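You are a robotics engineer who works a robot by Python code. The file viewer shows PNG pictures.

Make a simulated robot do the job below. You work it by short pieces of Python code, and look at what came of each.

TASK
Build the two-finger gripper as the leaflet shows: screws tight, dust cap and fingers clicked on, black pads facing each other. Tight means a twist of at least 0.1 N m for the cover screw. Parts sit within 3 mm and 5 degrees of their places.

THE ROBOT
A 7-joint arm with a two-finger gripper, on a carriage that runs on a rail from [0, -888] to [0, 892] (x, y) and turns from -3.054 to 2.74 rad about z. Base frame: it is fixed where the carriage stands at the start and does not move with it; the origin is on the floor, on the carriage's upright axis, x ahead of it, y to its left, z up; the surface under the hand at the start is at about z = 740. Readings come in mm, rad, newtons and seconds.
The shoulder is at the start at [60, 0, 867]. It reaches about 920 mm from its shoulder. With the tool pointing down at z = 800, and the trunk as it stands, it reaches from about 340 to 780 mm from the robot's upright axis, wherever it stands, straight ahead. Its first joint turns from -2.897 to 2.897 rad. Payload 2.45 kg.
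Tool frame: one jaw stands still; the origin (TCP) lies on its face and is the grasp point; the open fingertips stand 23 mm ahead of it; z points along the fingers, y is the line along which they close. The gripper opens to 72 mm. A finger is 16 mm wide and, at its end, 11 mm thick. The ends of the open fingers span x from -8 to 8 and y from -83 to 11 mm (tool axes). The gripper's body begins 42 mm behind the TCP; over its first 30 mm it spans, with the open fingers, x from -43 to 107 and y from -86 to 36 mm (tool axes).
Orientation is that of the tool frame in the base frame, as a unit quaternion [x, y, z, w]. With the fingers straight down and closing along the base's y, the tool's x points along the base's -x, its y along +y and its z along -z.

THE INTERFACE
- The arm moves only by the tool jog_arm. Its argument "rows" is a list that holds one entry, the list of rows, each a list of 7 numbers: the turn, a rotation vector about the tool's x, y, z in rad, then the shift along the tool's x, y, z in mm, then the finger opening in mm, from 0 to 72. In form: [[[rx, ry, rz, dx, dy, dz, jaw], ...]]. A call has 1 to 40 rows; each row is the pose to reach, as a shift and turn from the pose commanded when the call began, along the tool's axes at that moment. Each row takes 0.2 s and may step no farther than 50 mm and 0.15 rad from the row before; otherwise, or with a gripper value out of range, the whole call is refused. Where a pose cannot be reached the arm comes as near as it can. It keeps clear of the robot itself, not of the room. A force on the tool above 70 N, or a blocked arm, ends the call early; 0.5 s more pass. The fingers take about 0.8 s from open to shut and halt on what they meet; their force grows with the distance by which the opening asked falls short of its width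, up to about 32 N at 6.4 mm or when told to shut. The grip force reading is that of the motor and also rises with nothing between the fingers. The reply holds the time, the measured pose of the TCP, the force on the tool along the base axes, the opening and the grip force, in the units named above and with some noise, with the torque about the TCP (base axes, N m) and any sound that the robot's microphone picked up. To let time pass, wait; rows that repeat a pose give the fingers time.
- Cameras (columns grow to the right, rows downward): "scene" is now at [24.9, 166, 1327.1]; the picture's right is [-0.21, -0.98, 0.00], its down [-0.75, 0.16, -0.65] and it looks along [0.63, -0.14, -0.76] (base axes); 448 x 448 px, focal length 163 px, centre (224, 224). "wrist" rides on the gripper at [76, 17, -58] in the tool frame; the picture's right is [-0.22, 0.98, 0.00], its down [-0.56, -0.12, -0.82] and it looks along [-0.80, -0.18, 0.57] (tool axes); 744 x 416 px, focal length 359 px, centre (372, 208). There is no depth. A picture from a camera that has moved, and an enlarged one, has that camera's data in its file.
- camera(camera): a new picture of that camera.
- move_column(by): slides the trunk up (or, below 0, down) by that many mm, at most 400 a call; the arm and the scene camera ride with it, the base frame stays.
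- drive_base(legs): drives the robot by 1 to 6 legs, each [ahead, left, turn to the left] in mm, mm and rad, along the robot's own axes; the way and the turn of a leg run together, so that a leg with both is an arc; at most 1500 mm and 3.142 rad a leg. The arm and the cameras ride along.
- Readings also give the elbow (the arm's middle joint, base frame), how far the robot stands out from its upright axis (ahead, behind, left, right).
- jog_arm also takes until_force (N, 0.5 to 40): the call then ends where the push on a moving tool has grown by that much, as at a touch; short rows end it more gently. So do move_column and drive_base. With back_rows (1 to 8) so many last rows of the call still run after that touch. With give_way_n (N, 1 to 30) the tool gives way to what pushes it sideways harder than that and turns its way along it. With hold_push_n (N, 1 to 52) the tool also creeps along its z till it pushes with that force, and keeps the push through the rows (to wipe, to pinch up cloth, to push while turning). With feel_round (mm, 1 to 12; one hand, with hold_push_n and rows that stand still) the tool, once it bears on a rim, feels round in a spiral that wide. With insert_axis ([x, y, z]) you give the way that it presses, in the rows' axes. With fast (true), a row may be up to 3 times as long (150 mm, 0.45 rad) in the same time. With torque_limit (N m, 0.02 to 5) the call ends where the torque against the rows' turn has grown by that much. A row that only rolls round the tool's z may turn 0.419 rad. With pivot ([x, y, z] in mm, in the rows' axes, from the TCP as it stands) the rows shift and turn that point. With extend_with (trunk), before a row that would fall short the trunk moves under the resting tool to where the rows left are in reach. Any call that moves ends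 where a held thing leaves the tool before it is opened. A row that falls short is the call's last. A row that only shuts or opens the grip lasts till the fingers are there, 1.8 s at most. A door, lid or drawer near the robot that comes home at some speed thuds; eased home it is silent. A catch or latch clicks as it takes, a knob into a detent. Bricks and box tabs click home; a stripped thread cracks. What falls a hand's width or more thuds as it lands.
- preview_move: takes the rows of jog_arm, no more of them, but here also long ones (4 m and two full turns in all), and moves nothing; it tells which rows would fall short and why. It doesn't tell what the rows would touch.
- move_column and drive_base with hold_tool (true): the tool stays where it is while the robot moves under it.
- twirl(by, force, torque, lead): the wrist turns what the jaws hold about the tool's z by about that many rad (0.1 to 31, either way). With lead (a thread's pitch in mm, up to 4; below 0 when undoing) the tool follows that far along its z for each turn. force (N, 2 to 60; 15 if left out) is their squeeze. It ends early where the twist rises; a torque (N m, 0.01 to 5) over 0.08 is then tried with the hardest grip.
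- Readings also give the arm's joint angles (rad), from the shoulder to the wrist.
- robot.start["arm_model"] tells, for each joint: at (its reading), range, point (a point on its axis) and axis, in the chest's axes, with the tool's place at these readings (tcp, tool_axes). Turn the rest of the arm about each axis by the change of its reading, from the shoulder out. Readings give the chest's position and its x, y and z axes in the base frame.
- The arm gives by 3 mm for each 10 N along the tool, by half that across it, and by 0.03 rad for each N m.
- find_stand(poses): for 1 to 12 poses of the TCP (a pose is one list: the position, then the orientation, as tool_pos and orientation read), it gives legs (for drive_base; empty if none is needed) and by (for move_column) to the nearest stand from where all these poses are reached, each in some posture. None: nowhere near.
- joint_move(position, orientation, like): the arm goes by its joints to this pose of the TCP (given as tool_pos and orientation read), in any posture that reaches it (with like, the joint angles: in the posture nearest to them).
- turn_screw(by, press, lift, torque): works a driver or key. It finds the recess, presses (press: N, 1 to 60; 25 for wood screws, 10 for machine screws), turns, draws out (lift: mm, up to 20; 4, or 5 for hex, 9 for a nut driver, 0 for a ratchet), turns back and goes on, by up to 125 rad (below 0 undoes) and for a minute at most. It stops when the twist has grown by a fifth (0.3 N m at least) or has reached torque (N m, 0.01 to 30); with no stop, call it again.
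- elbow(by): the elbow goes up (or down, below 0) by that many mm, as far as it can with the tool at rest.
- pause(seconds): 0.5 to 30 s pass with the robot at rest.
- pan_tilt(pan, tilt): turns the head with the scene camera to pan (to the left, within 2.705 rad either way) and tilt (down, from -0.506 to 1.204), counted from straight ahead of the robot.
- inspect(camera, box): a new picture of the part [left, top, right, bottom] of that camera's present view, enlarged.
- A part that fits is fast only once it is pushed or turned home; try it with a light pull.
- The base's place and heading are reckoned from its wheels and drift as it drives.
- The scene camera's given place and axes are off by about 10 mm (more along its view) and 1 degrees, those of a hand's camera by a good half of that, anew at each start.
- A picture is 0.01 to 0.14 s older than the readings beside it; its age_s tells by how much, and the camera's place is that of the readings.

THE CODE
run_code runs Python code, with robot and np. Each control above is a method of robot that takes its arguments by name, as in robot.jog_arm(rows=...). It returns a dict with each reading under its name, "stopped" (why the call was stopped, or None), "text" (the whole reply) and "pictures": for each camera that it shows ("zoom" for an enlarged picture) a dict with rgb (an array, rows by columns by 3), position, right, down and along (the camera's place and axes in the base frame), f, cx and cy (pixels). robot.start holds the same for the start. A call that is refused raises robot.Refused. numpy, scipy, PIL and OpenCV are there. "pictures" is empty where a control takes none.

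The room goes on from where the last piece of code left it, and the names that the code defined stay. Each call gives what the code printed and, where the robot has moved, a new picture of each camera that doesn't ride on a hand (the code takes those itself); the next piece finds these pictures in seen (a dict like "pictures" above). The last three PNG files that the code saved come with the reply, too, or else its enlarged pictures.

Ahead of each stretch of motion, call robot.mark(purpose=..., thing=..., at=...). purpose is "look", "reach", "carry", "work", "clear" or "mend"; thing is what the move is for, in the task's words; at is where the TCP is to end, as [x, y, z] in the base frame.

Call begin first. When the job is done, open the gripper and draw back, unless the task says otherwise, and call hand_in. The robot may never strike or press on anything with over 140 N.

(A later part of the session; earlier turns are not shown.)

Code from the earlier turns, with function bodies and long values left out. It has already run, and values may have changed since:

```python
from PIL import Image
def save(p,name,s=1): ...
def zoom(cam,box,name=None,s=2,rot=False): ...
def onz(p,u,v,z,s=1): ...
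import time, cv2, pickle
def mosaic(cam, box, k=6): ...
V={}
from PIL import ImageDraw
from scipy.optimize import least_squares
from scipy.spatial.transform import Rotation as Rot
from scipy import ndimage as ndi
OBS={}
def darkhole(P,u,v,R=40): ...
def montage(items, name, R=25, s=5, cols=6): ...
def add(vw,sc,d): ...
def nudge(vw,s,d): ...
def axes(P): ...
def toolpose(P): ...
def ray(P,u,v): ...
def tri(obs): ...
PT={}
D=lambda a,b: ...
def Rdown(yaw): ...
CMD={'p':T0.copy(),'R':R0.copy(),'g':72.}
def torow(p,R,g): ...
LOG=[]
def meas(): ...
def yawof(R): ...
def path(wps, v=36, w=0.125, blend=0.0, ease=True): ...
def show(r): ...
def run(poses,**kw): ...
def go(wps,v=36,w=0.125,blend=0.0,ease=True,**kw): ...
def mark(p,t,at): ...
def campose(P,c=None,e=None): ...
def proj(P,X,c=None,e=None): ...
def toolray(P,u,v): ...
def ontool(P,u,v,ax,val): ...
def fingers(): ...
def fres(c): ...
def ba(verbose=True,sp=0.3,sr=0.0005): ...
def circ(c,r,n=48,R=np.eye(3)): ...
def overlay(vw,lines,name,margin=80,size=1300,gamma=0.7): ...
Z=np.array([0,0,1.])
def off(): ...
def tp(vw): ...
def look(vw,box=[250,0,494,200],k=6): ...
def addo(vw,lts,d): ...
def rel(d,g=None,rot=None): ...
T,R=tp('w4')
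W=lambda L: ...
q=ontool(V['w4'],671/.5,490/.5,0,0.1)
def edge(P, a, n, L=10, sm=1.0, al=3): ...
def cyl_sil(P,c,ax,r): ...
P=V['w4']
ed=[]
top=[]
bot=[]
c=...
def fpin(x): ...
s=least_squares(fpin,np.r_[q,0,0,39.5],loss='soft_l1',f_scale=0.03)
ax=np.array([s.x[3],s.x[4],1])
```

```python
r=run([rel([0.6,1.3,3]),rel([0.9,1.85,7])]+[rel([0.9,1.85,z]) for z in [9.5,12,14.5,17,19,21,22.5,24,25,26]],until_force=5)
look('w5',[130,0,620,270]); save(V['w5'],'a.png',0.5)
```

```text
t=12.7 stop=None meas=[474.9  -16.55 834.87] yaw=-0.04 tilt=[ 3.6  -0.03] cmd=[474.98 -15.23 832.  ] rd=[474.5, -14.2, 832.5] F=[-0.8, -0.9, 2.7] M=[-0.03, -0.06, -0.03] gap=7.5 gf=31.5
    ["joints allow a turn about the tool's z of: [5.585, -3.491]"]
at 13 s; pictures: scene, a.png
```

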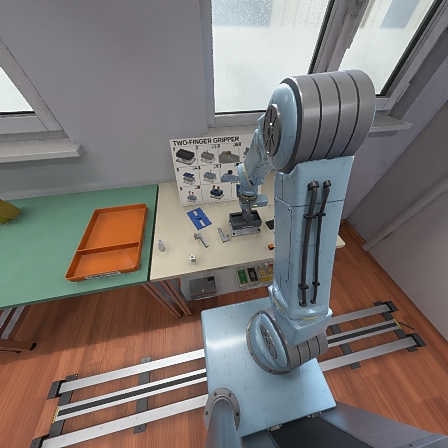

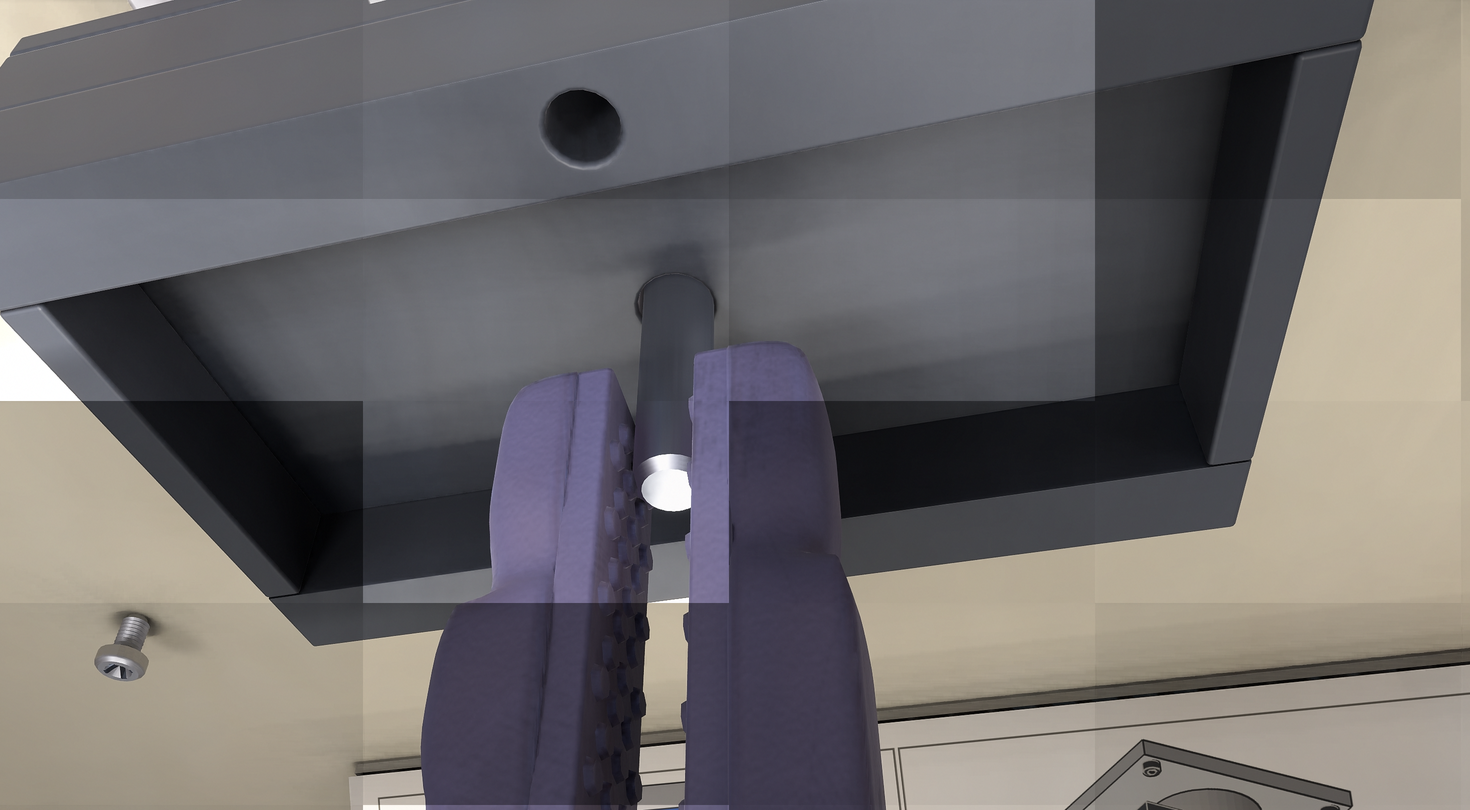

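```python
mark('work','shaft',CMD['p']-2*Z)
r=run([rel([0,0,z]) for z in [0.8,1.6,2.4]],until_force=6)
look('w5b',[300,0,420,200])
add('w5',0.5,dict(Hfr=(313,647),Hfl=(1235,526),hn=(582,128)))
c,ax=darkhole(V['w5'],*OBS[('w5','hn')],95); OBS[('w5','hn')]=c
ba(1,0.7,0.001)
T,R=tp('w5'); print((PT['hc']-T)@R,T)
save(V['w5b'],'a.png',0.7)
# gear and screw data from earlier views
g=PT['gear']; print(g)
overlay('w0',[circ(g,4.25),circ(g,14),circ(g-12*Z,14)],'b.png',30,1000)
overlay('w1',[circ(g,4.25),circ(g,14),circ(g-12*Z,14)],'c.png',30,1000)
```

```text
t=13.9 stop=stopped in row 3: the force on the tool changed by as much as was asked; the commanded pose now lies on the row's line, as far along as the tool got meas=[474.87 -16.65 834.95] yaw=-0.05 tilt=[3.26 0.14] cmd=[474.98 -15.23 829.6 ] rd=[474.4, -14.2, 832.6] F=[-0.3, 0.1, 0.2] M=[0.01, -0.04, 0.0] gap=7.5 gf=32.2
    ["joints allow a turn about the tool's z of: [5.585, -3.491]", "stopped in row 3: the force on the tool changed by as much as was asked; the commanded pose now lies on the row's line, as far along as the tool got"]
cost 51.931833054087775 139
[  1.37   0.55  -0.04   1.76   6.5   -1.59  -0.33  -0.14  20.65   3.93  -7.   -17.74] 
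 [0.44 0.38 0.8  1.09 2.68 2.03 1.68 1.25 2.   1.59 2.3  2.57]
s0 [0. 0. 0. 0. 0. 0.] rms 0.24 worst pin 0.7
w0 [ 0.11 -0.05  0.43 -0.22 -0.76  0.21] rms 0.4 worst K7 2.0
w1 [ 0.21 -0.3   0.27  0.17  0.03 -0.73] rms 0.55 worst K7 2.1
w2 [ 0.54  0.25 -1.32 -0.4   0.11  0.62] rms 0.58 worst Bnr 1.6
w3 [-0.41  0.26 -0.01 -0.05  0.11  0.06] rms 0.9 worst K6 1.3
w4 [-1.44 -0.83  0.18 -0.02  0.37 -0.54] rms 0.58 worst hc 1.1
w5 [ 0.6   0.6   0.12  0.04 -0.01  0.08] rms 0.28 worst hn 0.6
[-0.02 -3.77 40.14] [475.5  -15.94 835.  ]
[ 562.07 -329.47  755.42]
b.png w0 origin 44 614 scale 4.2105
c.png w1 origin 544 732 scale 3.1373
at 14 s; pictures: scene, a.png, b.png, c.png
```

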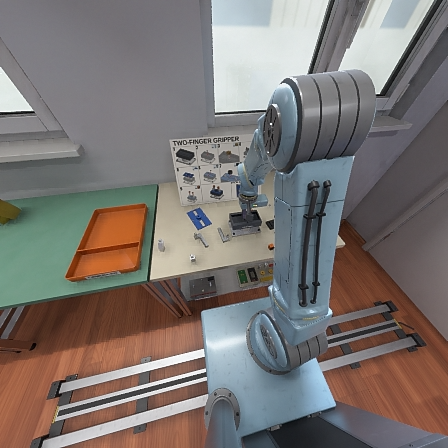

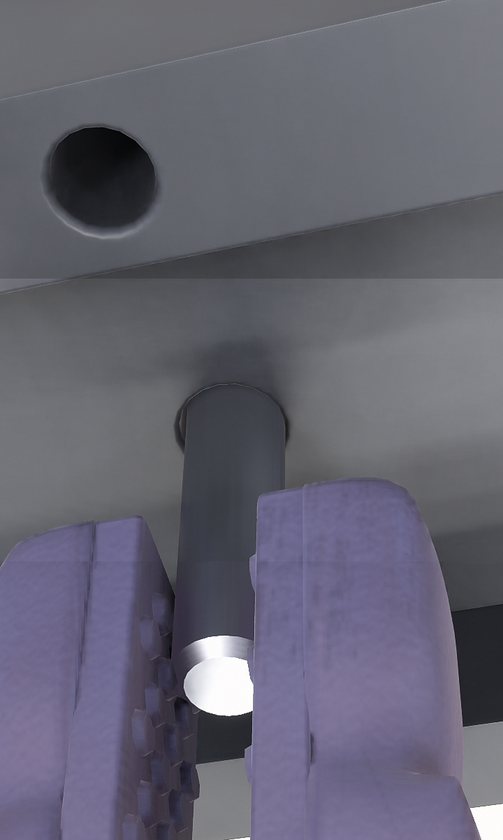

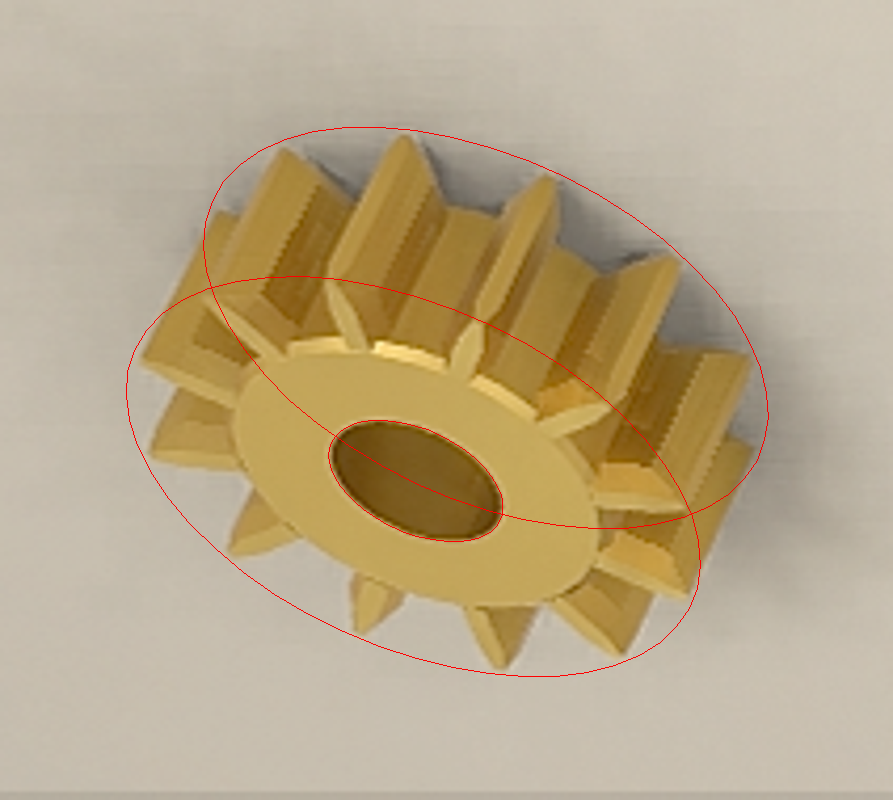

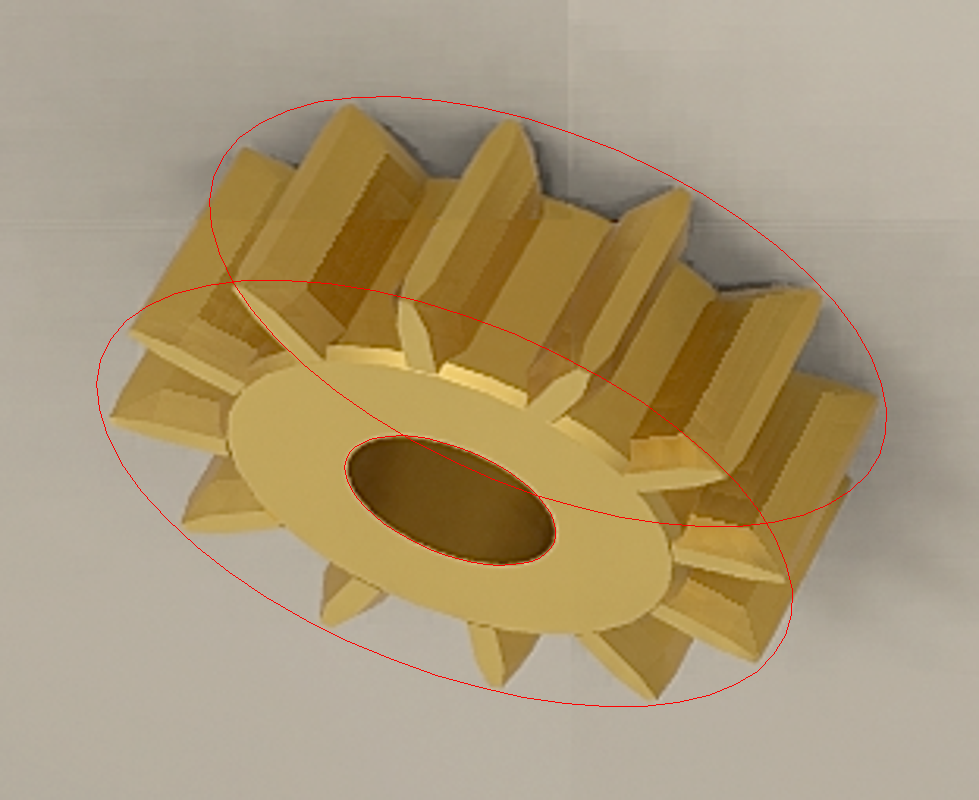

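```python
src=np.float32([(858,664),(1073,643),(1077,773),(866,795)])/2
dst=np.float32([(-61.6,-35.7),(61.6,-35.7),(61.6,35.7),(-61.6,35.7)])*10+[700,450]
H=cv2.getPerspectiveTransform(src-0.5,dst.astype(np.float32)-0.5)
Image.fromarray(cv2.warpPerspective(V['s1']['rgb'],H,(1400,900),flags=cv2.INTER_CUBIC)).save('a.png')
tips=[(110,416),(183,524),(322,626),(499,685),(656,699),(757,660),(785,578),(722,473),(585,370),(400,297),(232,287),(130,330)]
X=np.array([onz(V['w1'],544+u/3.1373,732+v/3.1373,g[2]-0.3)-g for u,v in tips]); print(np.hypot(X[:,0],X[:,1]),np.degrees(np.arctan2(X[:,1],X[:,0]))%30)
def ortho(vw,c,z,half,name=None,s=10,yaw=0,gamma=0.8,grid=10):
    hx,hy=(half,half) if np.isscalar(half) else half
    # picture right = -y', up = +x' (frame turned by yaw)
    a=(np.arange(int(2*hy*s))+.5)/s-hy; b=(np.arange(int(2*hx*s))+.5)/s-hx; A,B=np.meshgrid(a,b)
    Rz=Rot.from_euler('z',yaw,degrees=True).as_matrix()
    X=np.stack([-B,-A,0*A],-1)@Rz.T+[c[0],c[1],z]; uv=(proj(V[vw],X)-0.5).astype(np.float32)
    w=cv2.remap(V[vw]['rgb'],uv[...,0],uv[...,1],cv2.INTER_CUBIC); im=Image.fromarray(((w/255.)**gamma*255).astype(np.uint8)); d=ImageDraw.Draw(im)
    if grid:
        for i in range(-int(hy//grid),int(hy//grid)+1):
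            for j in range(-int(hx//grid),int(hx//grid)+1):
                x,y=(i*grid+hy)*s,(j*grid+hx)*s; L=8 if i==j==0 else 2; d.line([x-L,y,x+L,y],fill=(255,0,0)); d.line([x,y-L,x,y+L],fill=(255,0,0))
    if name: im.save(name)
    return im
def crop(vw,box,name,s=1,gamma=0.8):
    l,t,r_,b=[int(x) for x in box]; w=V[vw]['rgb'][t:b,l:r_]
    Image.fromarray(((w/255.)**gamma*255).astype(np.uint8)).resize((int(w.shape[1]*s),int(w.shape[0]*s)),Image.BICUBIC).save(name)
crop('s0',[250,275,490,415],'b.png',7)
ortho('s0',[445,130],755.5,(60,85),'c.png')
```

```text
[13.79 13.84 14.27 13.82 13.89 13.71 13.63 13.43 13.45 13.61 13.48 13.61] [10.46 10.23 10.23 10.4   9.99  9.02  9.24  9.3   9.94 11.42 12.33 11.28]
at 14 s; pictures: a.png, b.png, c.png
```

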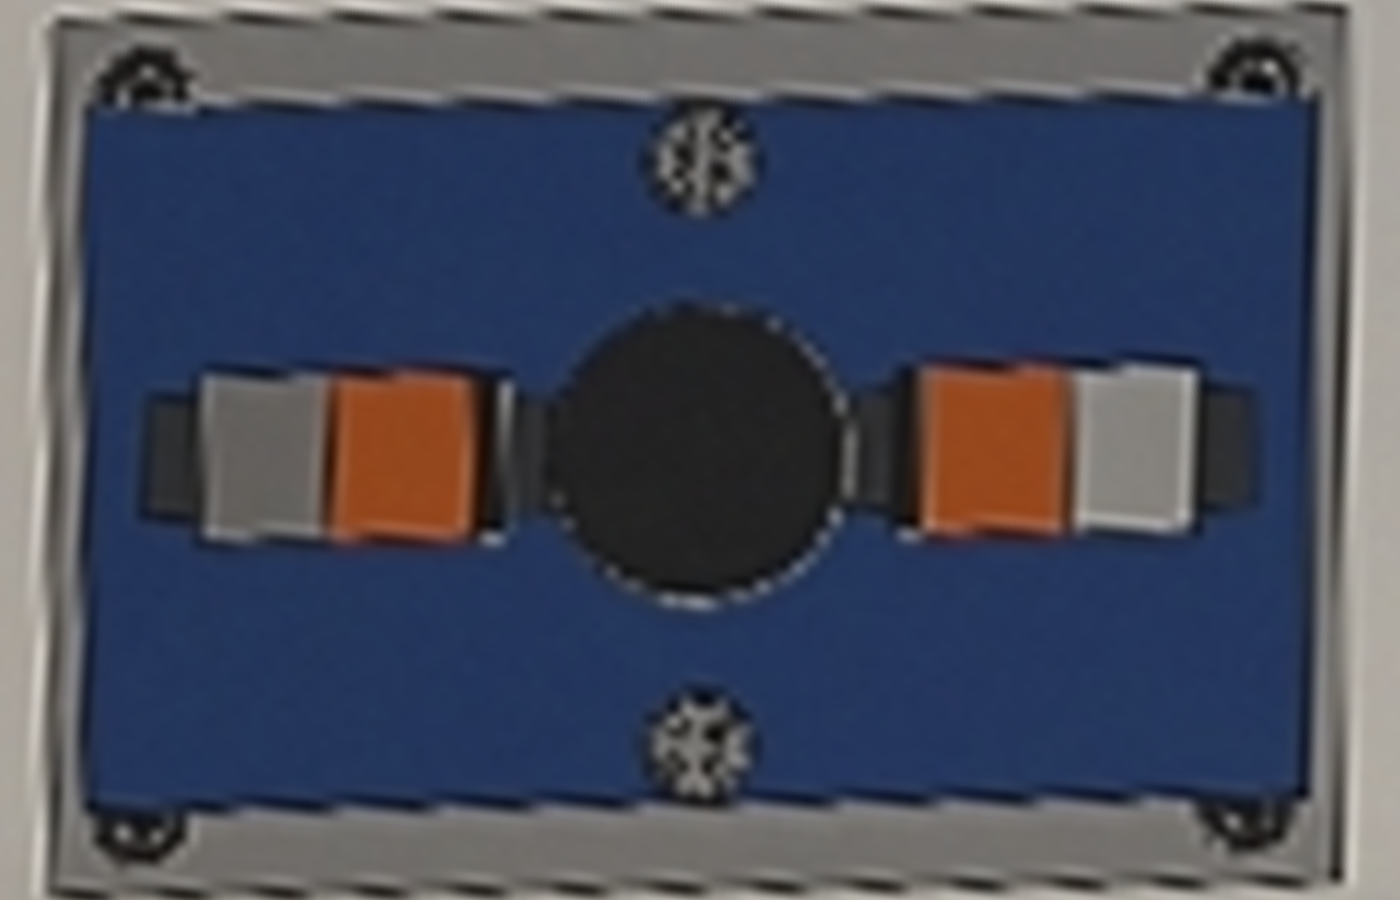

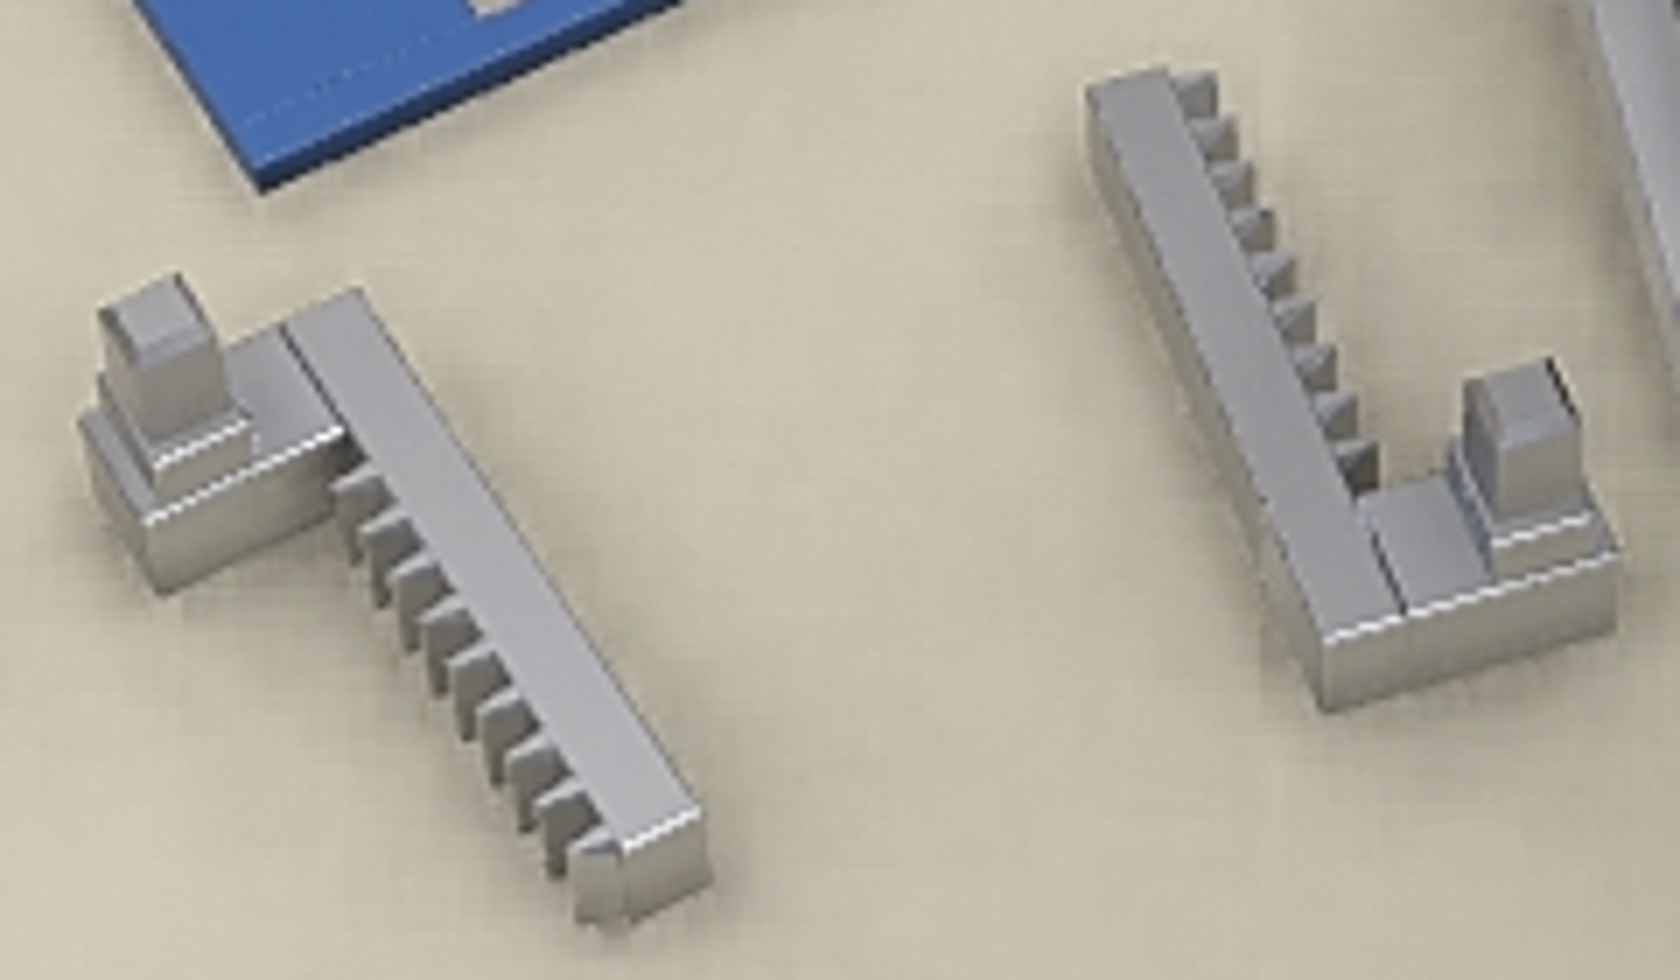

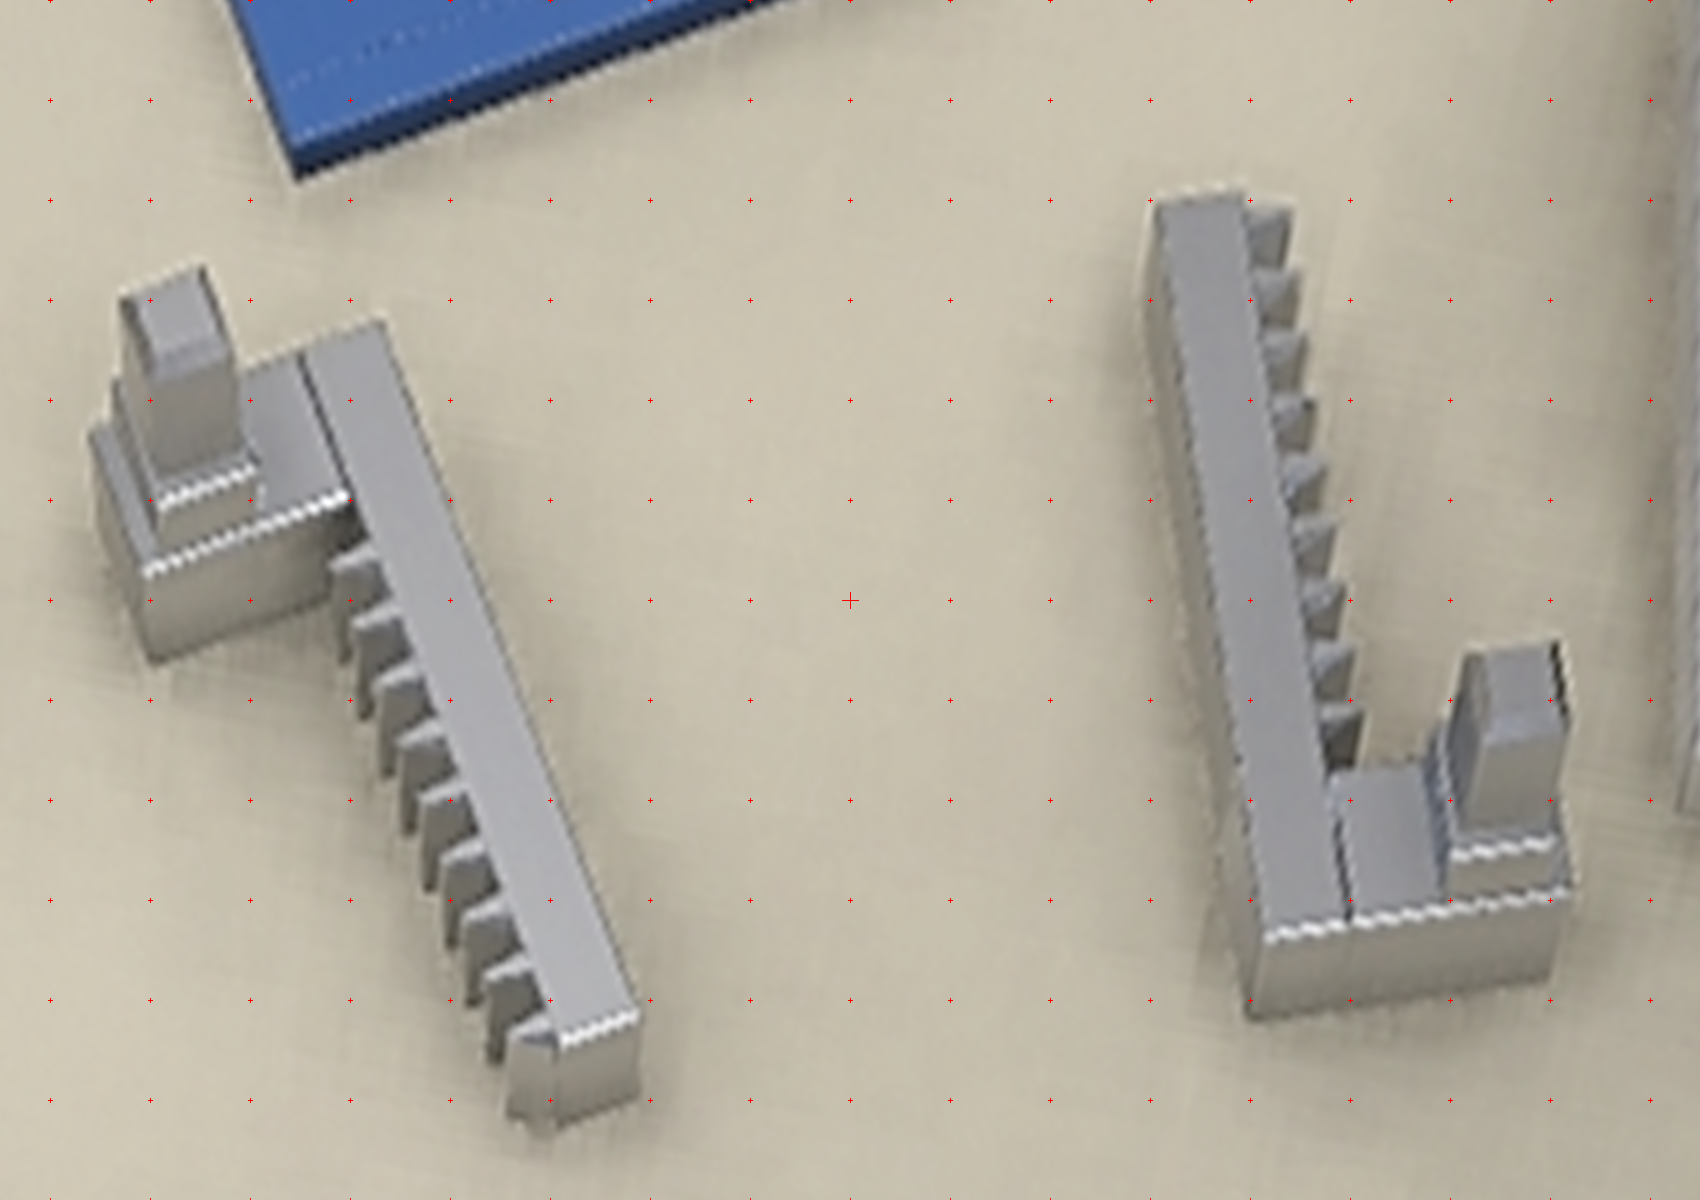

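```python
CMD.update(p=np.array([474.98,-15.23,832.9]),R=Rdown(0))
OFF=np.array([0.3,-0.7,2.0])
def run(poses,**kw):
    assert len(poses)<=40,len(poses)
    p0=CMD['p'].copy()
    r=robot.jog_arm(rows=[[torow(*q) for q in poses]],**kw)
    CMD.update(p=np.array(poses[-1][0],float),R=poses[-1][1],g=poses[-1][2])
    p,R=show(r)
    if 'hold_push_n' in kw or 'give_way_n' in kw: CMD.update(p=p-OFF)
    elif r['stopped']:
        pts=[p0]+[np.array(q[0],float) for q in poses]; best=None
        for i in range(len(poses)):
            d=pts[i+1]-pts[i]; t=np.clip((p-OFF-pts[i])@d/max(d@d,1e-9),0,1); c=pts[i]+t*d
            e=np.linalg.norm(c-p+OFF)+50*Rot.from_matrix(R.T@poses[i][1]).magnitude()
            if best is None or e<best[0]: best=(e,c,poses[i][1],poses[i][2])
        CMD.update(p=best[1],R=best[2],g=best[3]); print('   CMD->',CMD['p'],yawof(CMD['R']))
    return r
def tcp_for(obj,yaw,inhand):
    R=Rdown(yaw) if np.isscalar(yaw) else yaw
    return np.asarray(obj,float)-R@np.array(inhand,float)
mark('clear','shaft',CMD['p']+25*Z)
p0=CMD['p'].copy()
run([rel([0,0,0],14),rel([0,1.0,0],18),rel([0,2,-6],22),rel([0,2,-18],26),rel([0,0,-27],28)])
gear=PT['gear'].copy()
gp=tcp_for(gear,-4.7,[0,-13.2,14]); mark('reach','gear',gp)
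hov=tcp_for(gear,-4.7,[0,-16,42])
r=go([([500,-110,866],-2,34),(hov+[-5,15,25],-4.7,38),(hov-OFF,-4.7,38,25)],blend=0.9)
look('w6',[250,0,744,270]); save(V['w6'],'a.png',0.5)
```

```text
t=15.6 stop=None meas=[474.55 -14.15 862.2 ] yaw=-0.03 tilt=[ 0.95 -1.88] cmd=[474.98 -15.23 859.9 ] rd=[473.1, -12.8, 860.8] F=[-1.0, 0.4, -1.0] M=[-0.02, -0.02, 0.0] gap=28.7 gf=0.0
    ["joints allow a turn about the tool's z of: [5.585, -3.491]"]
t=18.4 stop=None meas=[ 563.73 -312.01  798.43] yaw=-4.48 tilt=[-1.79  1.4 ] cmd=[ 563.08 -312.82  795.42] rd=[562.8, -310.6, 798.3] F=[-0.3, -0.4, 0.2] M=[0.0, 0.0, -0.02] gap=37.9 gf=0.1
    ["joints allow a turn about the tool's z of: [5.585, -2.618]"]
at 18 s; pictures: scene, a.png
```

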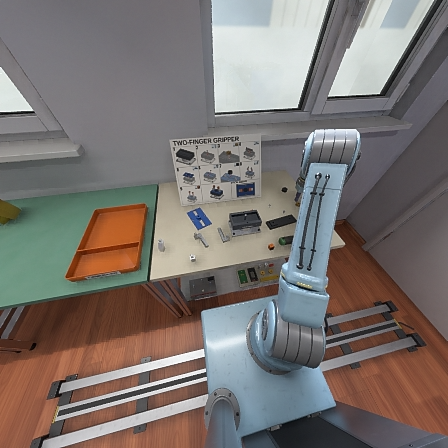

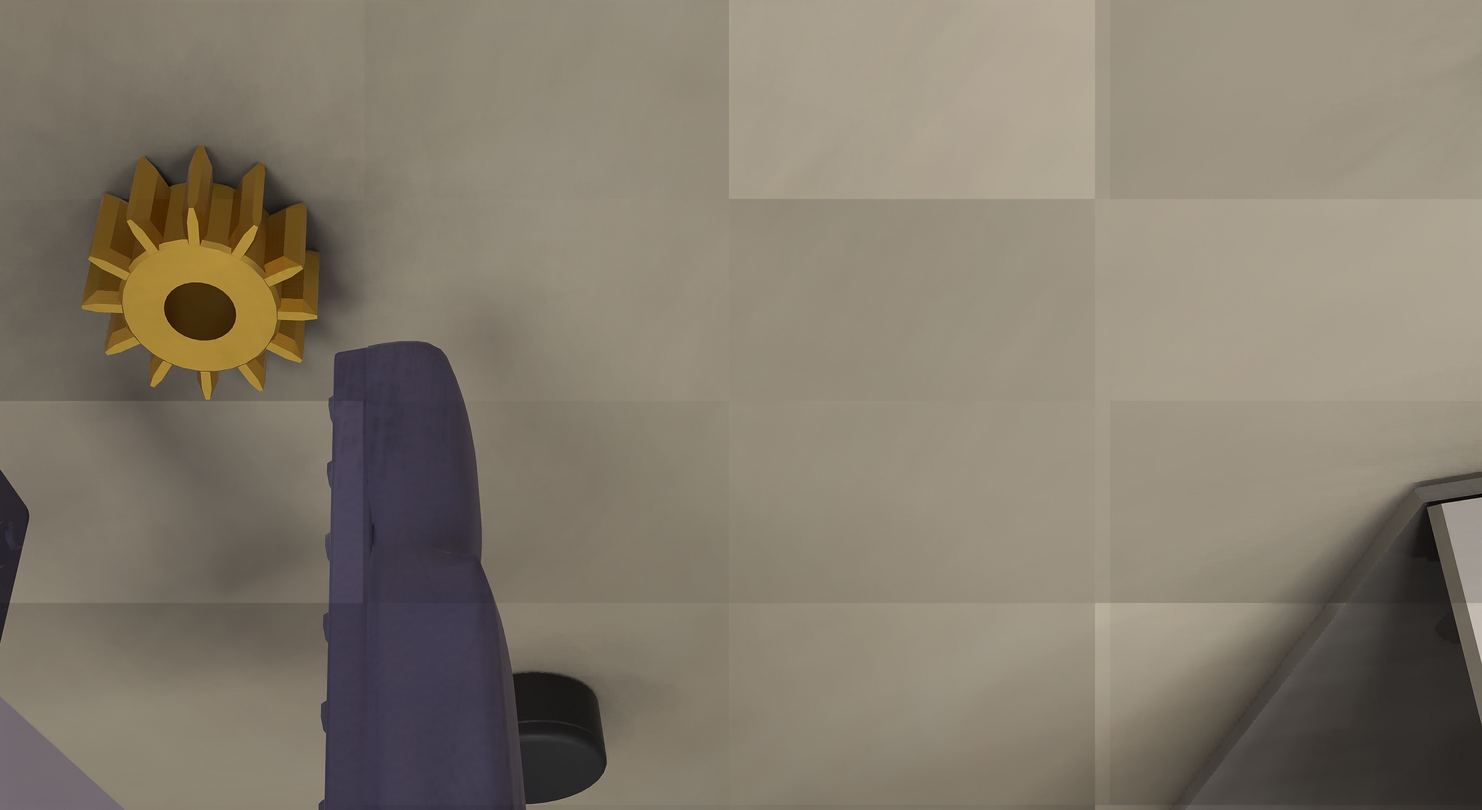

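```python
c,ax=darkhole(V['w6'],400,622,90); print(c,ax); T,R=tp('w6')
G=onz(V['w6'],*c,gear[2]); print(G,(G-T)@R)
tips=[(82,307),(106,354),(152,387),(208,400),(263,390),(302,361),(317,316),(302,266),(255,226),(192,208),(129,220),(90,258)]
X=np.array([onz(V['w6'],u,v,gear[2]-0.1,0.5)-G for u,v in tips]); print(np.hypot(X[:,0],X[:,1]),np.degrees(np.arctan2(X[:,1],X[:,0]))%30,X.mean(0))
print(tri([(v,OBS[(v,'gear')]) for v in ['w0','w1']]+[('w6',c)]))
for z in [742,743.5,745]: print(z,onz(V['w6'],201.5,145,z,0.5)-G)
print(X[9])
```

```text
[400.15 622.91] (114.03585815429688, 145.7272186279297)
[ 562.34 -329.4   755.42] [ -0.06 -17.5   43.  ]
[13.57 13.72 13.83 13.85 13.73 13.69 13.53 13.55 13.35 13.39 13.41 13.36] [10.81 10.9  10.61 10.2  10.76  9.98 10.04 10.07 10.17  9.79 10.33 10.66] [ 0.16 -0.03 -0.1 ]
[ 562.08 -329.38  755.51]
742 [-11.82   4.16 -13.42]
743.5 [-12.6    4.65 -11.92]
745 [-13.39   5.13 -10.42]
[-12.57   4.63  -0.1 ]
at 18 s; pictures: none, as the robot has not moved
```

```python
def descend(d,g=None,v=16):
    d=np.array(d,float); a=rel([d[0],d[1],d[2]*0.45],g); b=rel(d,g)
    return path([a,b],v=v)
def pick(d,shift,gmid,gclose=0,v=14):
    d=np.array(d,float); e=d+[0,shift,0]
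    return run(descend(d,v=v)+[rel(e,gmid),rel(e,gclose)])
r=pick([0,-2.5,28.3],-1.8,32)
look('w7',[220,0,440,230])
if 24<r['finger_gap']<28:
    hc=PT['hc'].copy(); hov=tcp_for([hc[0],hc[1],822.2+14],-15,[0,-12.9,26.5])
    mark('carry','gear',tcp_for(hc,-15,[0,-12.9,26.5]))
    p0=CMD['p'].copy()
    r=go([(p0+30*Z,None,None,22),([535,-220,850],-8,None),(hov+[3,-30,8],-15,None),(hov-OFF,-15,None,22)],blend=0.8)
    look('w8',[130,0,620,270]); save(V['w8'],'b.png',0.5)
save(V['w7'],'a.png',0.5)
```

```text
t=20.1 stop=None meas=[ 562.13 -316.27  767.95] yaw=-4.55 tilt=[-1.4   1.99] cmd=[ 562.73 -317.11  767.12] rd=[560.7, -315.4, 767.6] F=[-0.2, -0.8, 0.1] M=[-0.02, -0.02, 0.01] gap=25.6 gf=31.4
    ["joints allow a turn about the tool's z of: [5.411, -2.618]"]
t=23.2 stop=None meas=[478.37  -4.37 860.41] yaw=-14.96 tilt=[2.33 1.28] cmd=[478.7   -6.55 860.7 ] rd=[477.1, -3.5, 859.0] F=[0.8, 0.3, -0.6] M=[-0.03, 0.02, 0.0] gap=25.6 gf=32.0
    ["joints allow a turn about the tool's z of: [5.236, -3.665]"]
at 23 s; pictures: scene, b.png, a.png
```

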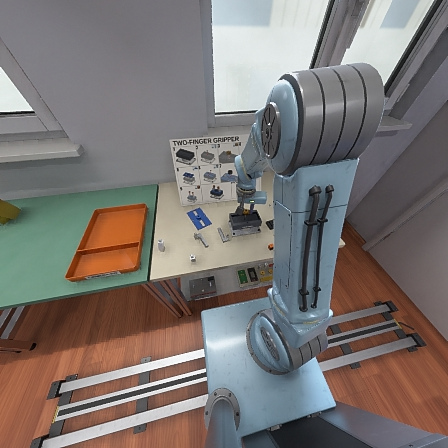

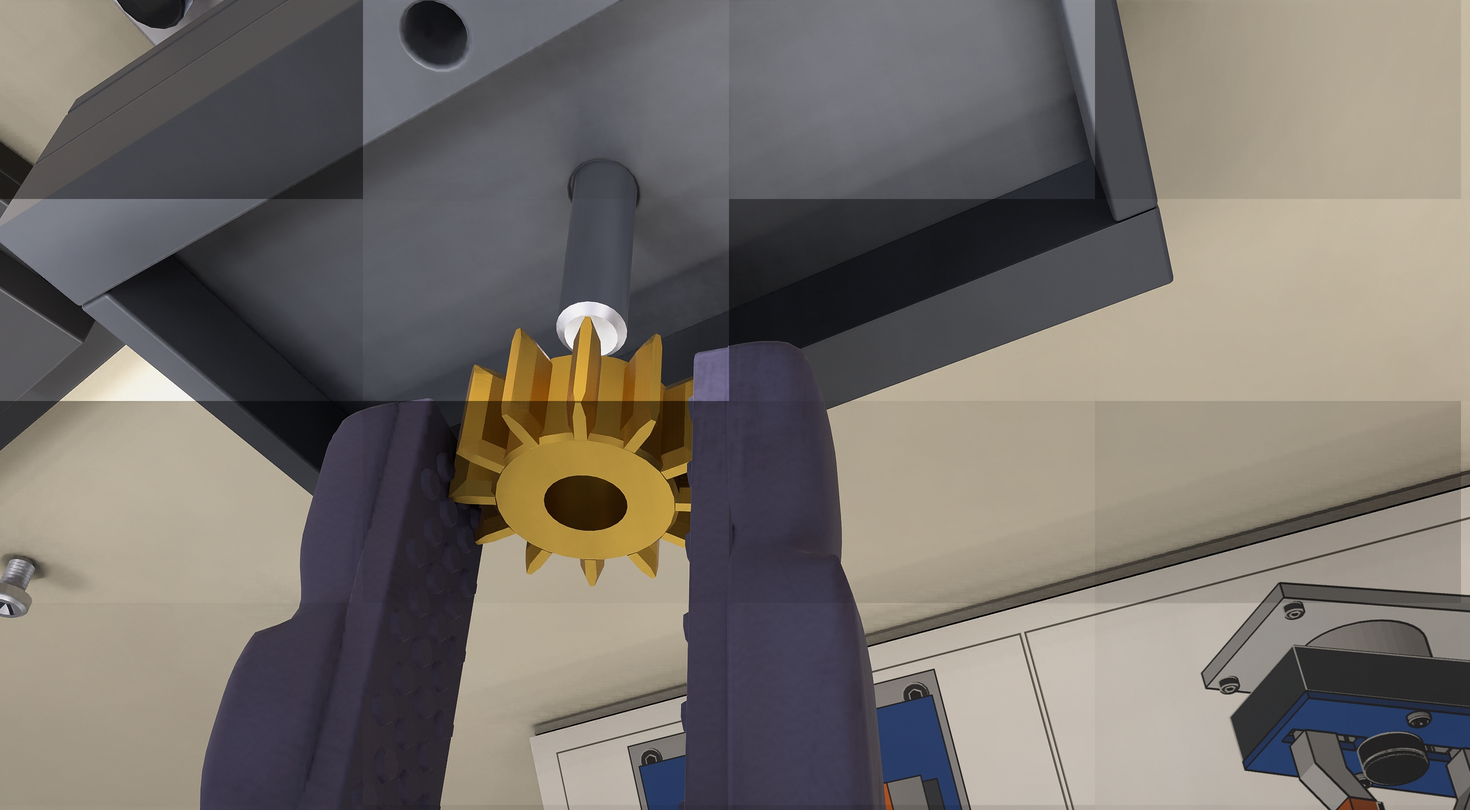

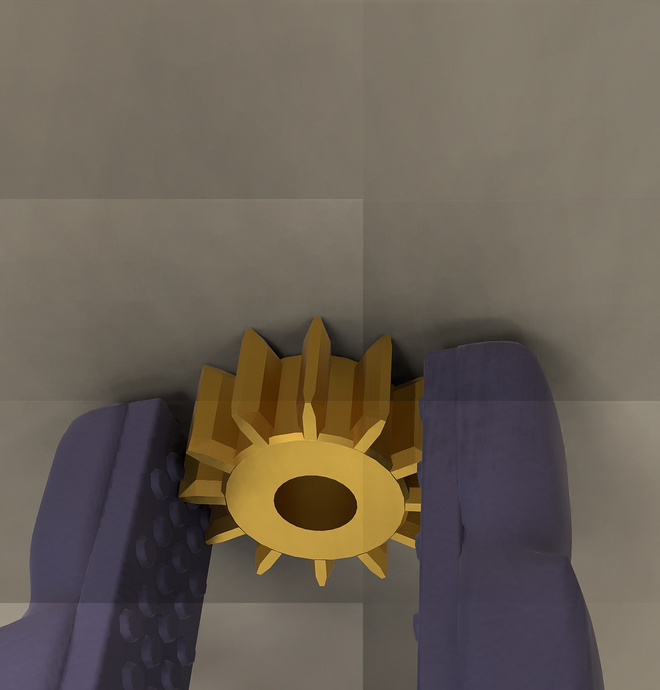

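```python
def locate(vw,obs,sp=1.0,sr=0.001):
    P=V[vw]; X=np.array([PT[k] if isinstance(k,str) else k for k,_ in obs]); uv=np.array([u for _,u in obs],float)
    sg=np.hypot(0.3,0.09*P['f']/np.linalg.norm(X-P['position'],axis=1))[:,None]
    s=least_squares(lambda e:np.r_[((proj(P,X,None,e)-uv)/sg).ravel(),e[:3]/sp,e[3:]/sr],np.zeros(6),x_scale='jac')
    P['e']=s.x; print(vw,'e',s.x*[1,1,1,1e3,1e3,1e3],'res',(proj(P,X)-uv).ravel()); return tp(vw)
P=V['w8']
c,ax=darkhole(P,434*2,35*2,80)
T,R=locate('w8',[('hn',c),('Hfl',(1174*2,282*2)),('hc',(604*2,191*2))])
print('hc in tool',(PT['hc']-T)@R)
c,ax=darkhole(P,585.5*2,503*2,95); print(c,ax)
tips=[(450,497),(476,543),(528,573),(592,585),(655,576),(654,421),(579,403),(504,416),(459,453)]
for z in [12.5,13,13.5,14]:
    q=ontool(P,*c,2,z); X=np.array([ontool(P,u*2,v*2,2,z+0.1)-q for u,v in tips]); print(q,np.hypot(X[:,0],X[:,1]).mean(),np.degrees(np.arctan2(X[:,1],X[:,0]))%30)
pt=onz(P,591*2,333*2,822.2); print(pt,(pt-T)@R)
W=lambda L: T+np.asarray(L)@R.T
hc=PT['hc']
overlay('w8',[circ(hc,4.25),circ([hc[0],hc[1],822.2],3),circ([hc[0],hc[1],821.2],4)],'a.png',60)
```

```text
w8 e [ 0.37 -1.69  0.49 -0.24 -0.41 -1.16] res [ 2.68 -1.51  0.13  0.76 -2.77  0.72]
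hc in tool [ -0.41 -14.    66.06]
[1171.37 1006.19] (109.83283996582031, 166.9970703125)
[ -0.05 -12.08  12.5 ] 13.336921243332483 [15.78 14.68 15.37 15.44 14.76 15.94 15.72 14.55 14.23]
[ -0.58 -12.29  13.  ] 13.430713765602546 [15.78 14.68 15.37 15.44 14.76 15.94 15.72 14.55 14.23]
[ -1.11 -12.51  13.5 ] 13.524506306815596 [15.78 14.68 15.37 15.44 14.76 15.94 15.72 14.55 14.23]
[ -1.64 -12.72  14.  ] 13.61829886658022 [15.79 14.69 15.37 15.44 14.76 15.94 15.72 14.56 14.24]
[475.77 -19.36 822.2 ] [ -0.48 -13.58  38.72]
a.png w8 origin 1046 261 scale 2.0472
at 23 s; pictures: a.png
```

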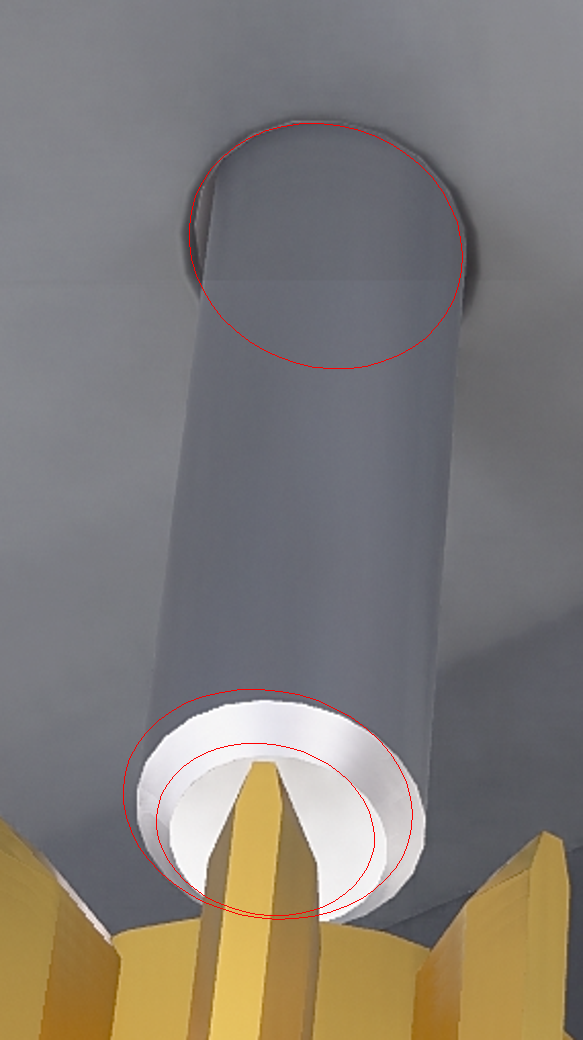

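```python
r=run([rel([0.4,-0.8,3]),rel([0.55,-1.15,7])]+[rel([0.55,-1.15-0.2*(z-12)/28,z]) for z in [10.5,13,15.5,19,23.5,28,32.5,36,38.5,40.3,41.6,42.6,43.5]],until_force=5)
look('w9',[130,0,620,270]); save(V['w9'],'a.png',0.5)
```

```text
t=26.5 stop=None meas=[478.27  -5.6  820.73] yaw=-15.02 tilt=[2.94 2.  ] cmd=[477.82  -7.74 817.2 ] rd=[475.9, -6.0, 819.9] F=[-0.2, 1.5, 2.9] M=[-0.01, 0.06, 0.03] gap=25.6 gf=31.9
    ["joints allow a turn about the tool's z of: [5.236, -3.84]"]
at 27 s; pictures: scene, a.png
```

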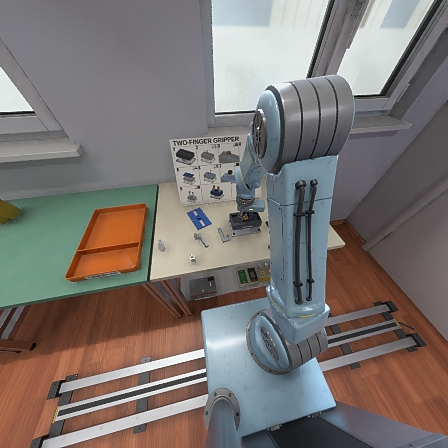

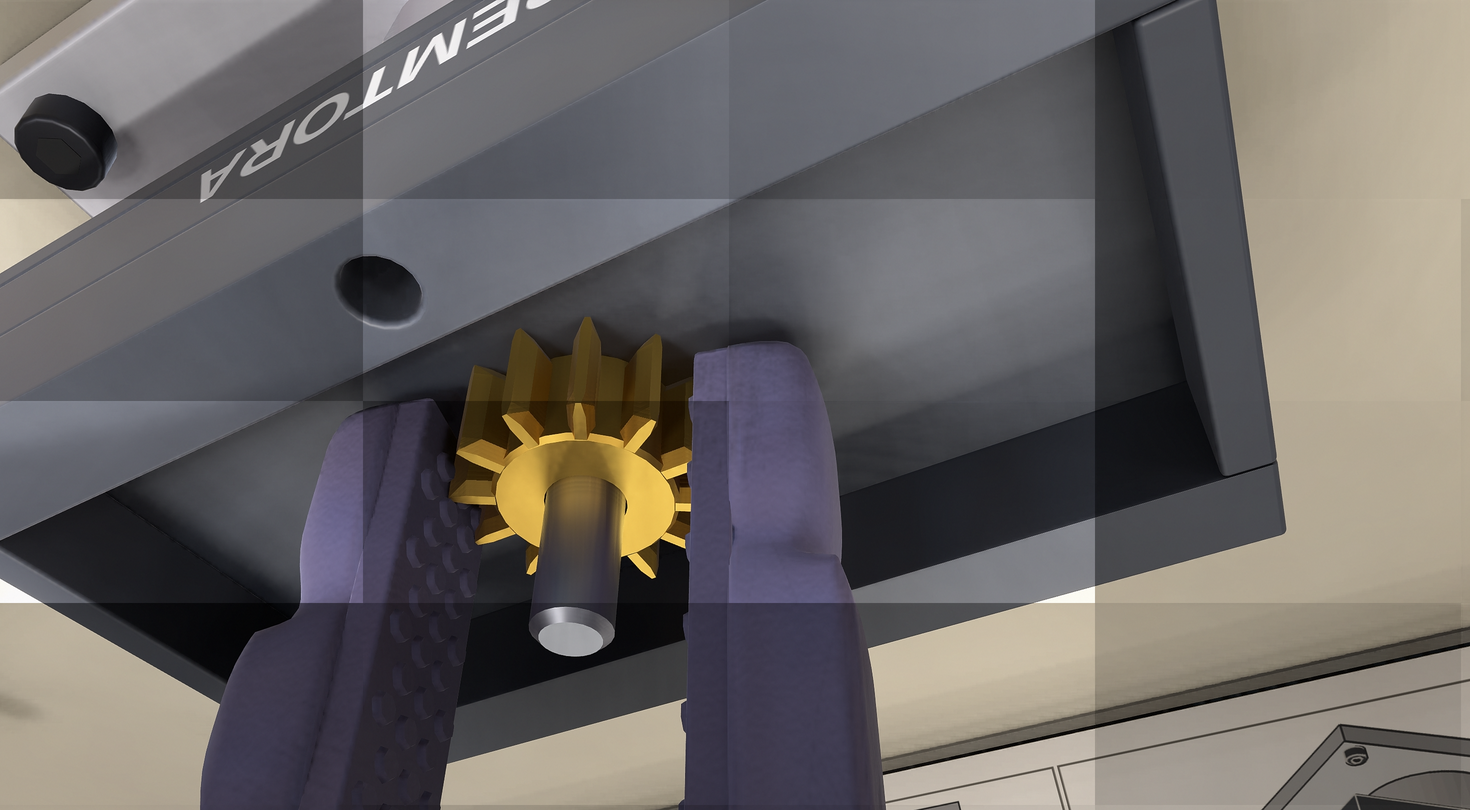

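```python
print(tri([('s0',(467.4,331.7)),('w2',(1092/.45,718/.45))]))
def box(x0,x1,y0,y1,z0,z1):
    a=np.array([[x0,y0],[x1,y0],[x1,y1],[x0,y1],[x0,y0]],float)
    return [np.c_[a,np.full(5,z0)],np.c_[a,np.full(5,z1)]]+[np.array([[*p,z0],[*p,z1]]) for p in a[:4]]
def place(lines,p,yaw):
    Rz=Rot.from_euler('z',yaw,degrees=True).as_matrix() if np.isscalar(yaw) else yaw
    return [np.asarray(p)+L@Rz.T for L in lines]
RACK=box(-7.5,66.5,14.6,23.3,0,12)+box(-7.5,7.5,-8,14.6,0,12)+box(-7,7,-5.5,5.5,12,17.5)+box(-4.5,4.5,-4.5,4.5,17.5,30)+[np.array([[13.9+6.283*k,10,0],[13.9+6.283*k,10,12]]) for k in range(9)]
L=place(RACK,[421.9,66.8,743.5],8.1)
overlay('w1',L,'a.png',40,1100); overlay('w2',L,'b.png',40,1100); overlay('s0',L,'c.png',15,1100)
```

```text
[421.16  66.75 775.92]
a.png w1 origin 3690 0 scale 1.4356
b.png w2 origin 1940 1315 scale 1.9031
c.png s0 origin 390 269 scale 7.2131
at 27 s; pictures: a.png, b.png, c.png
```

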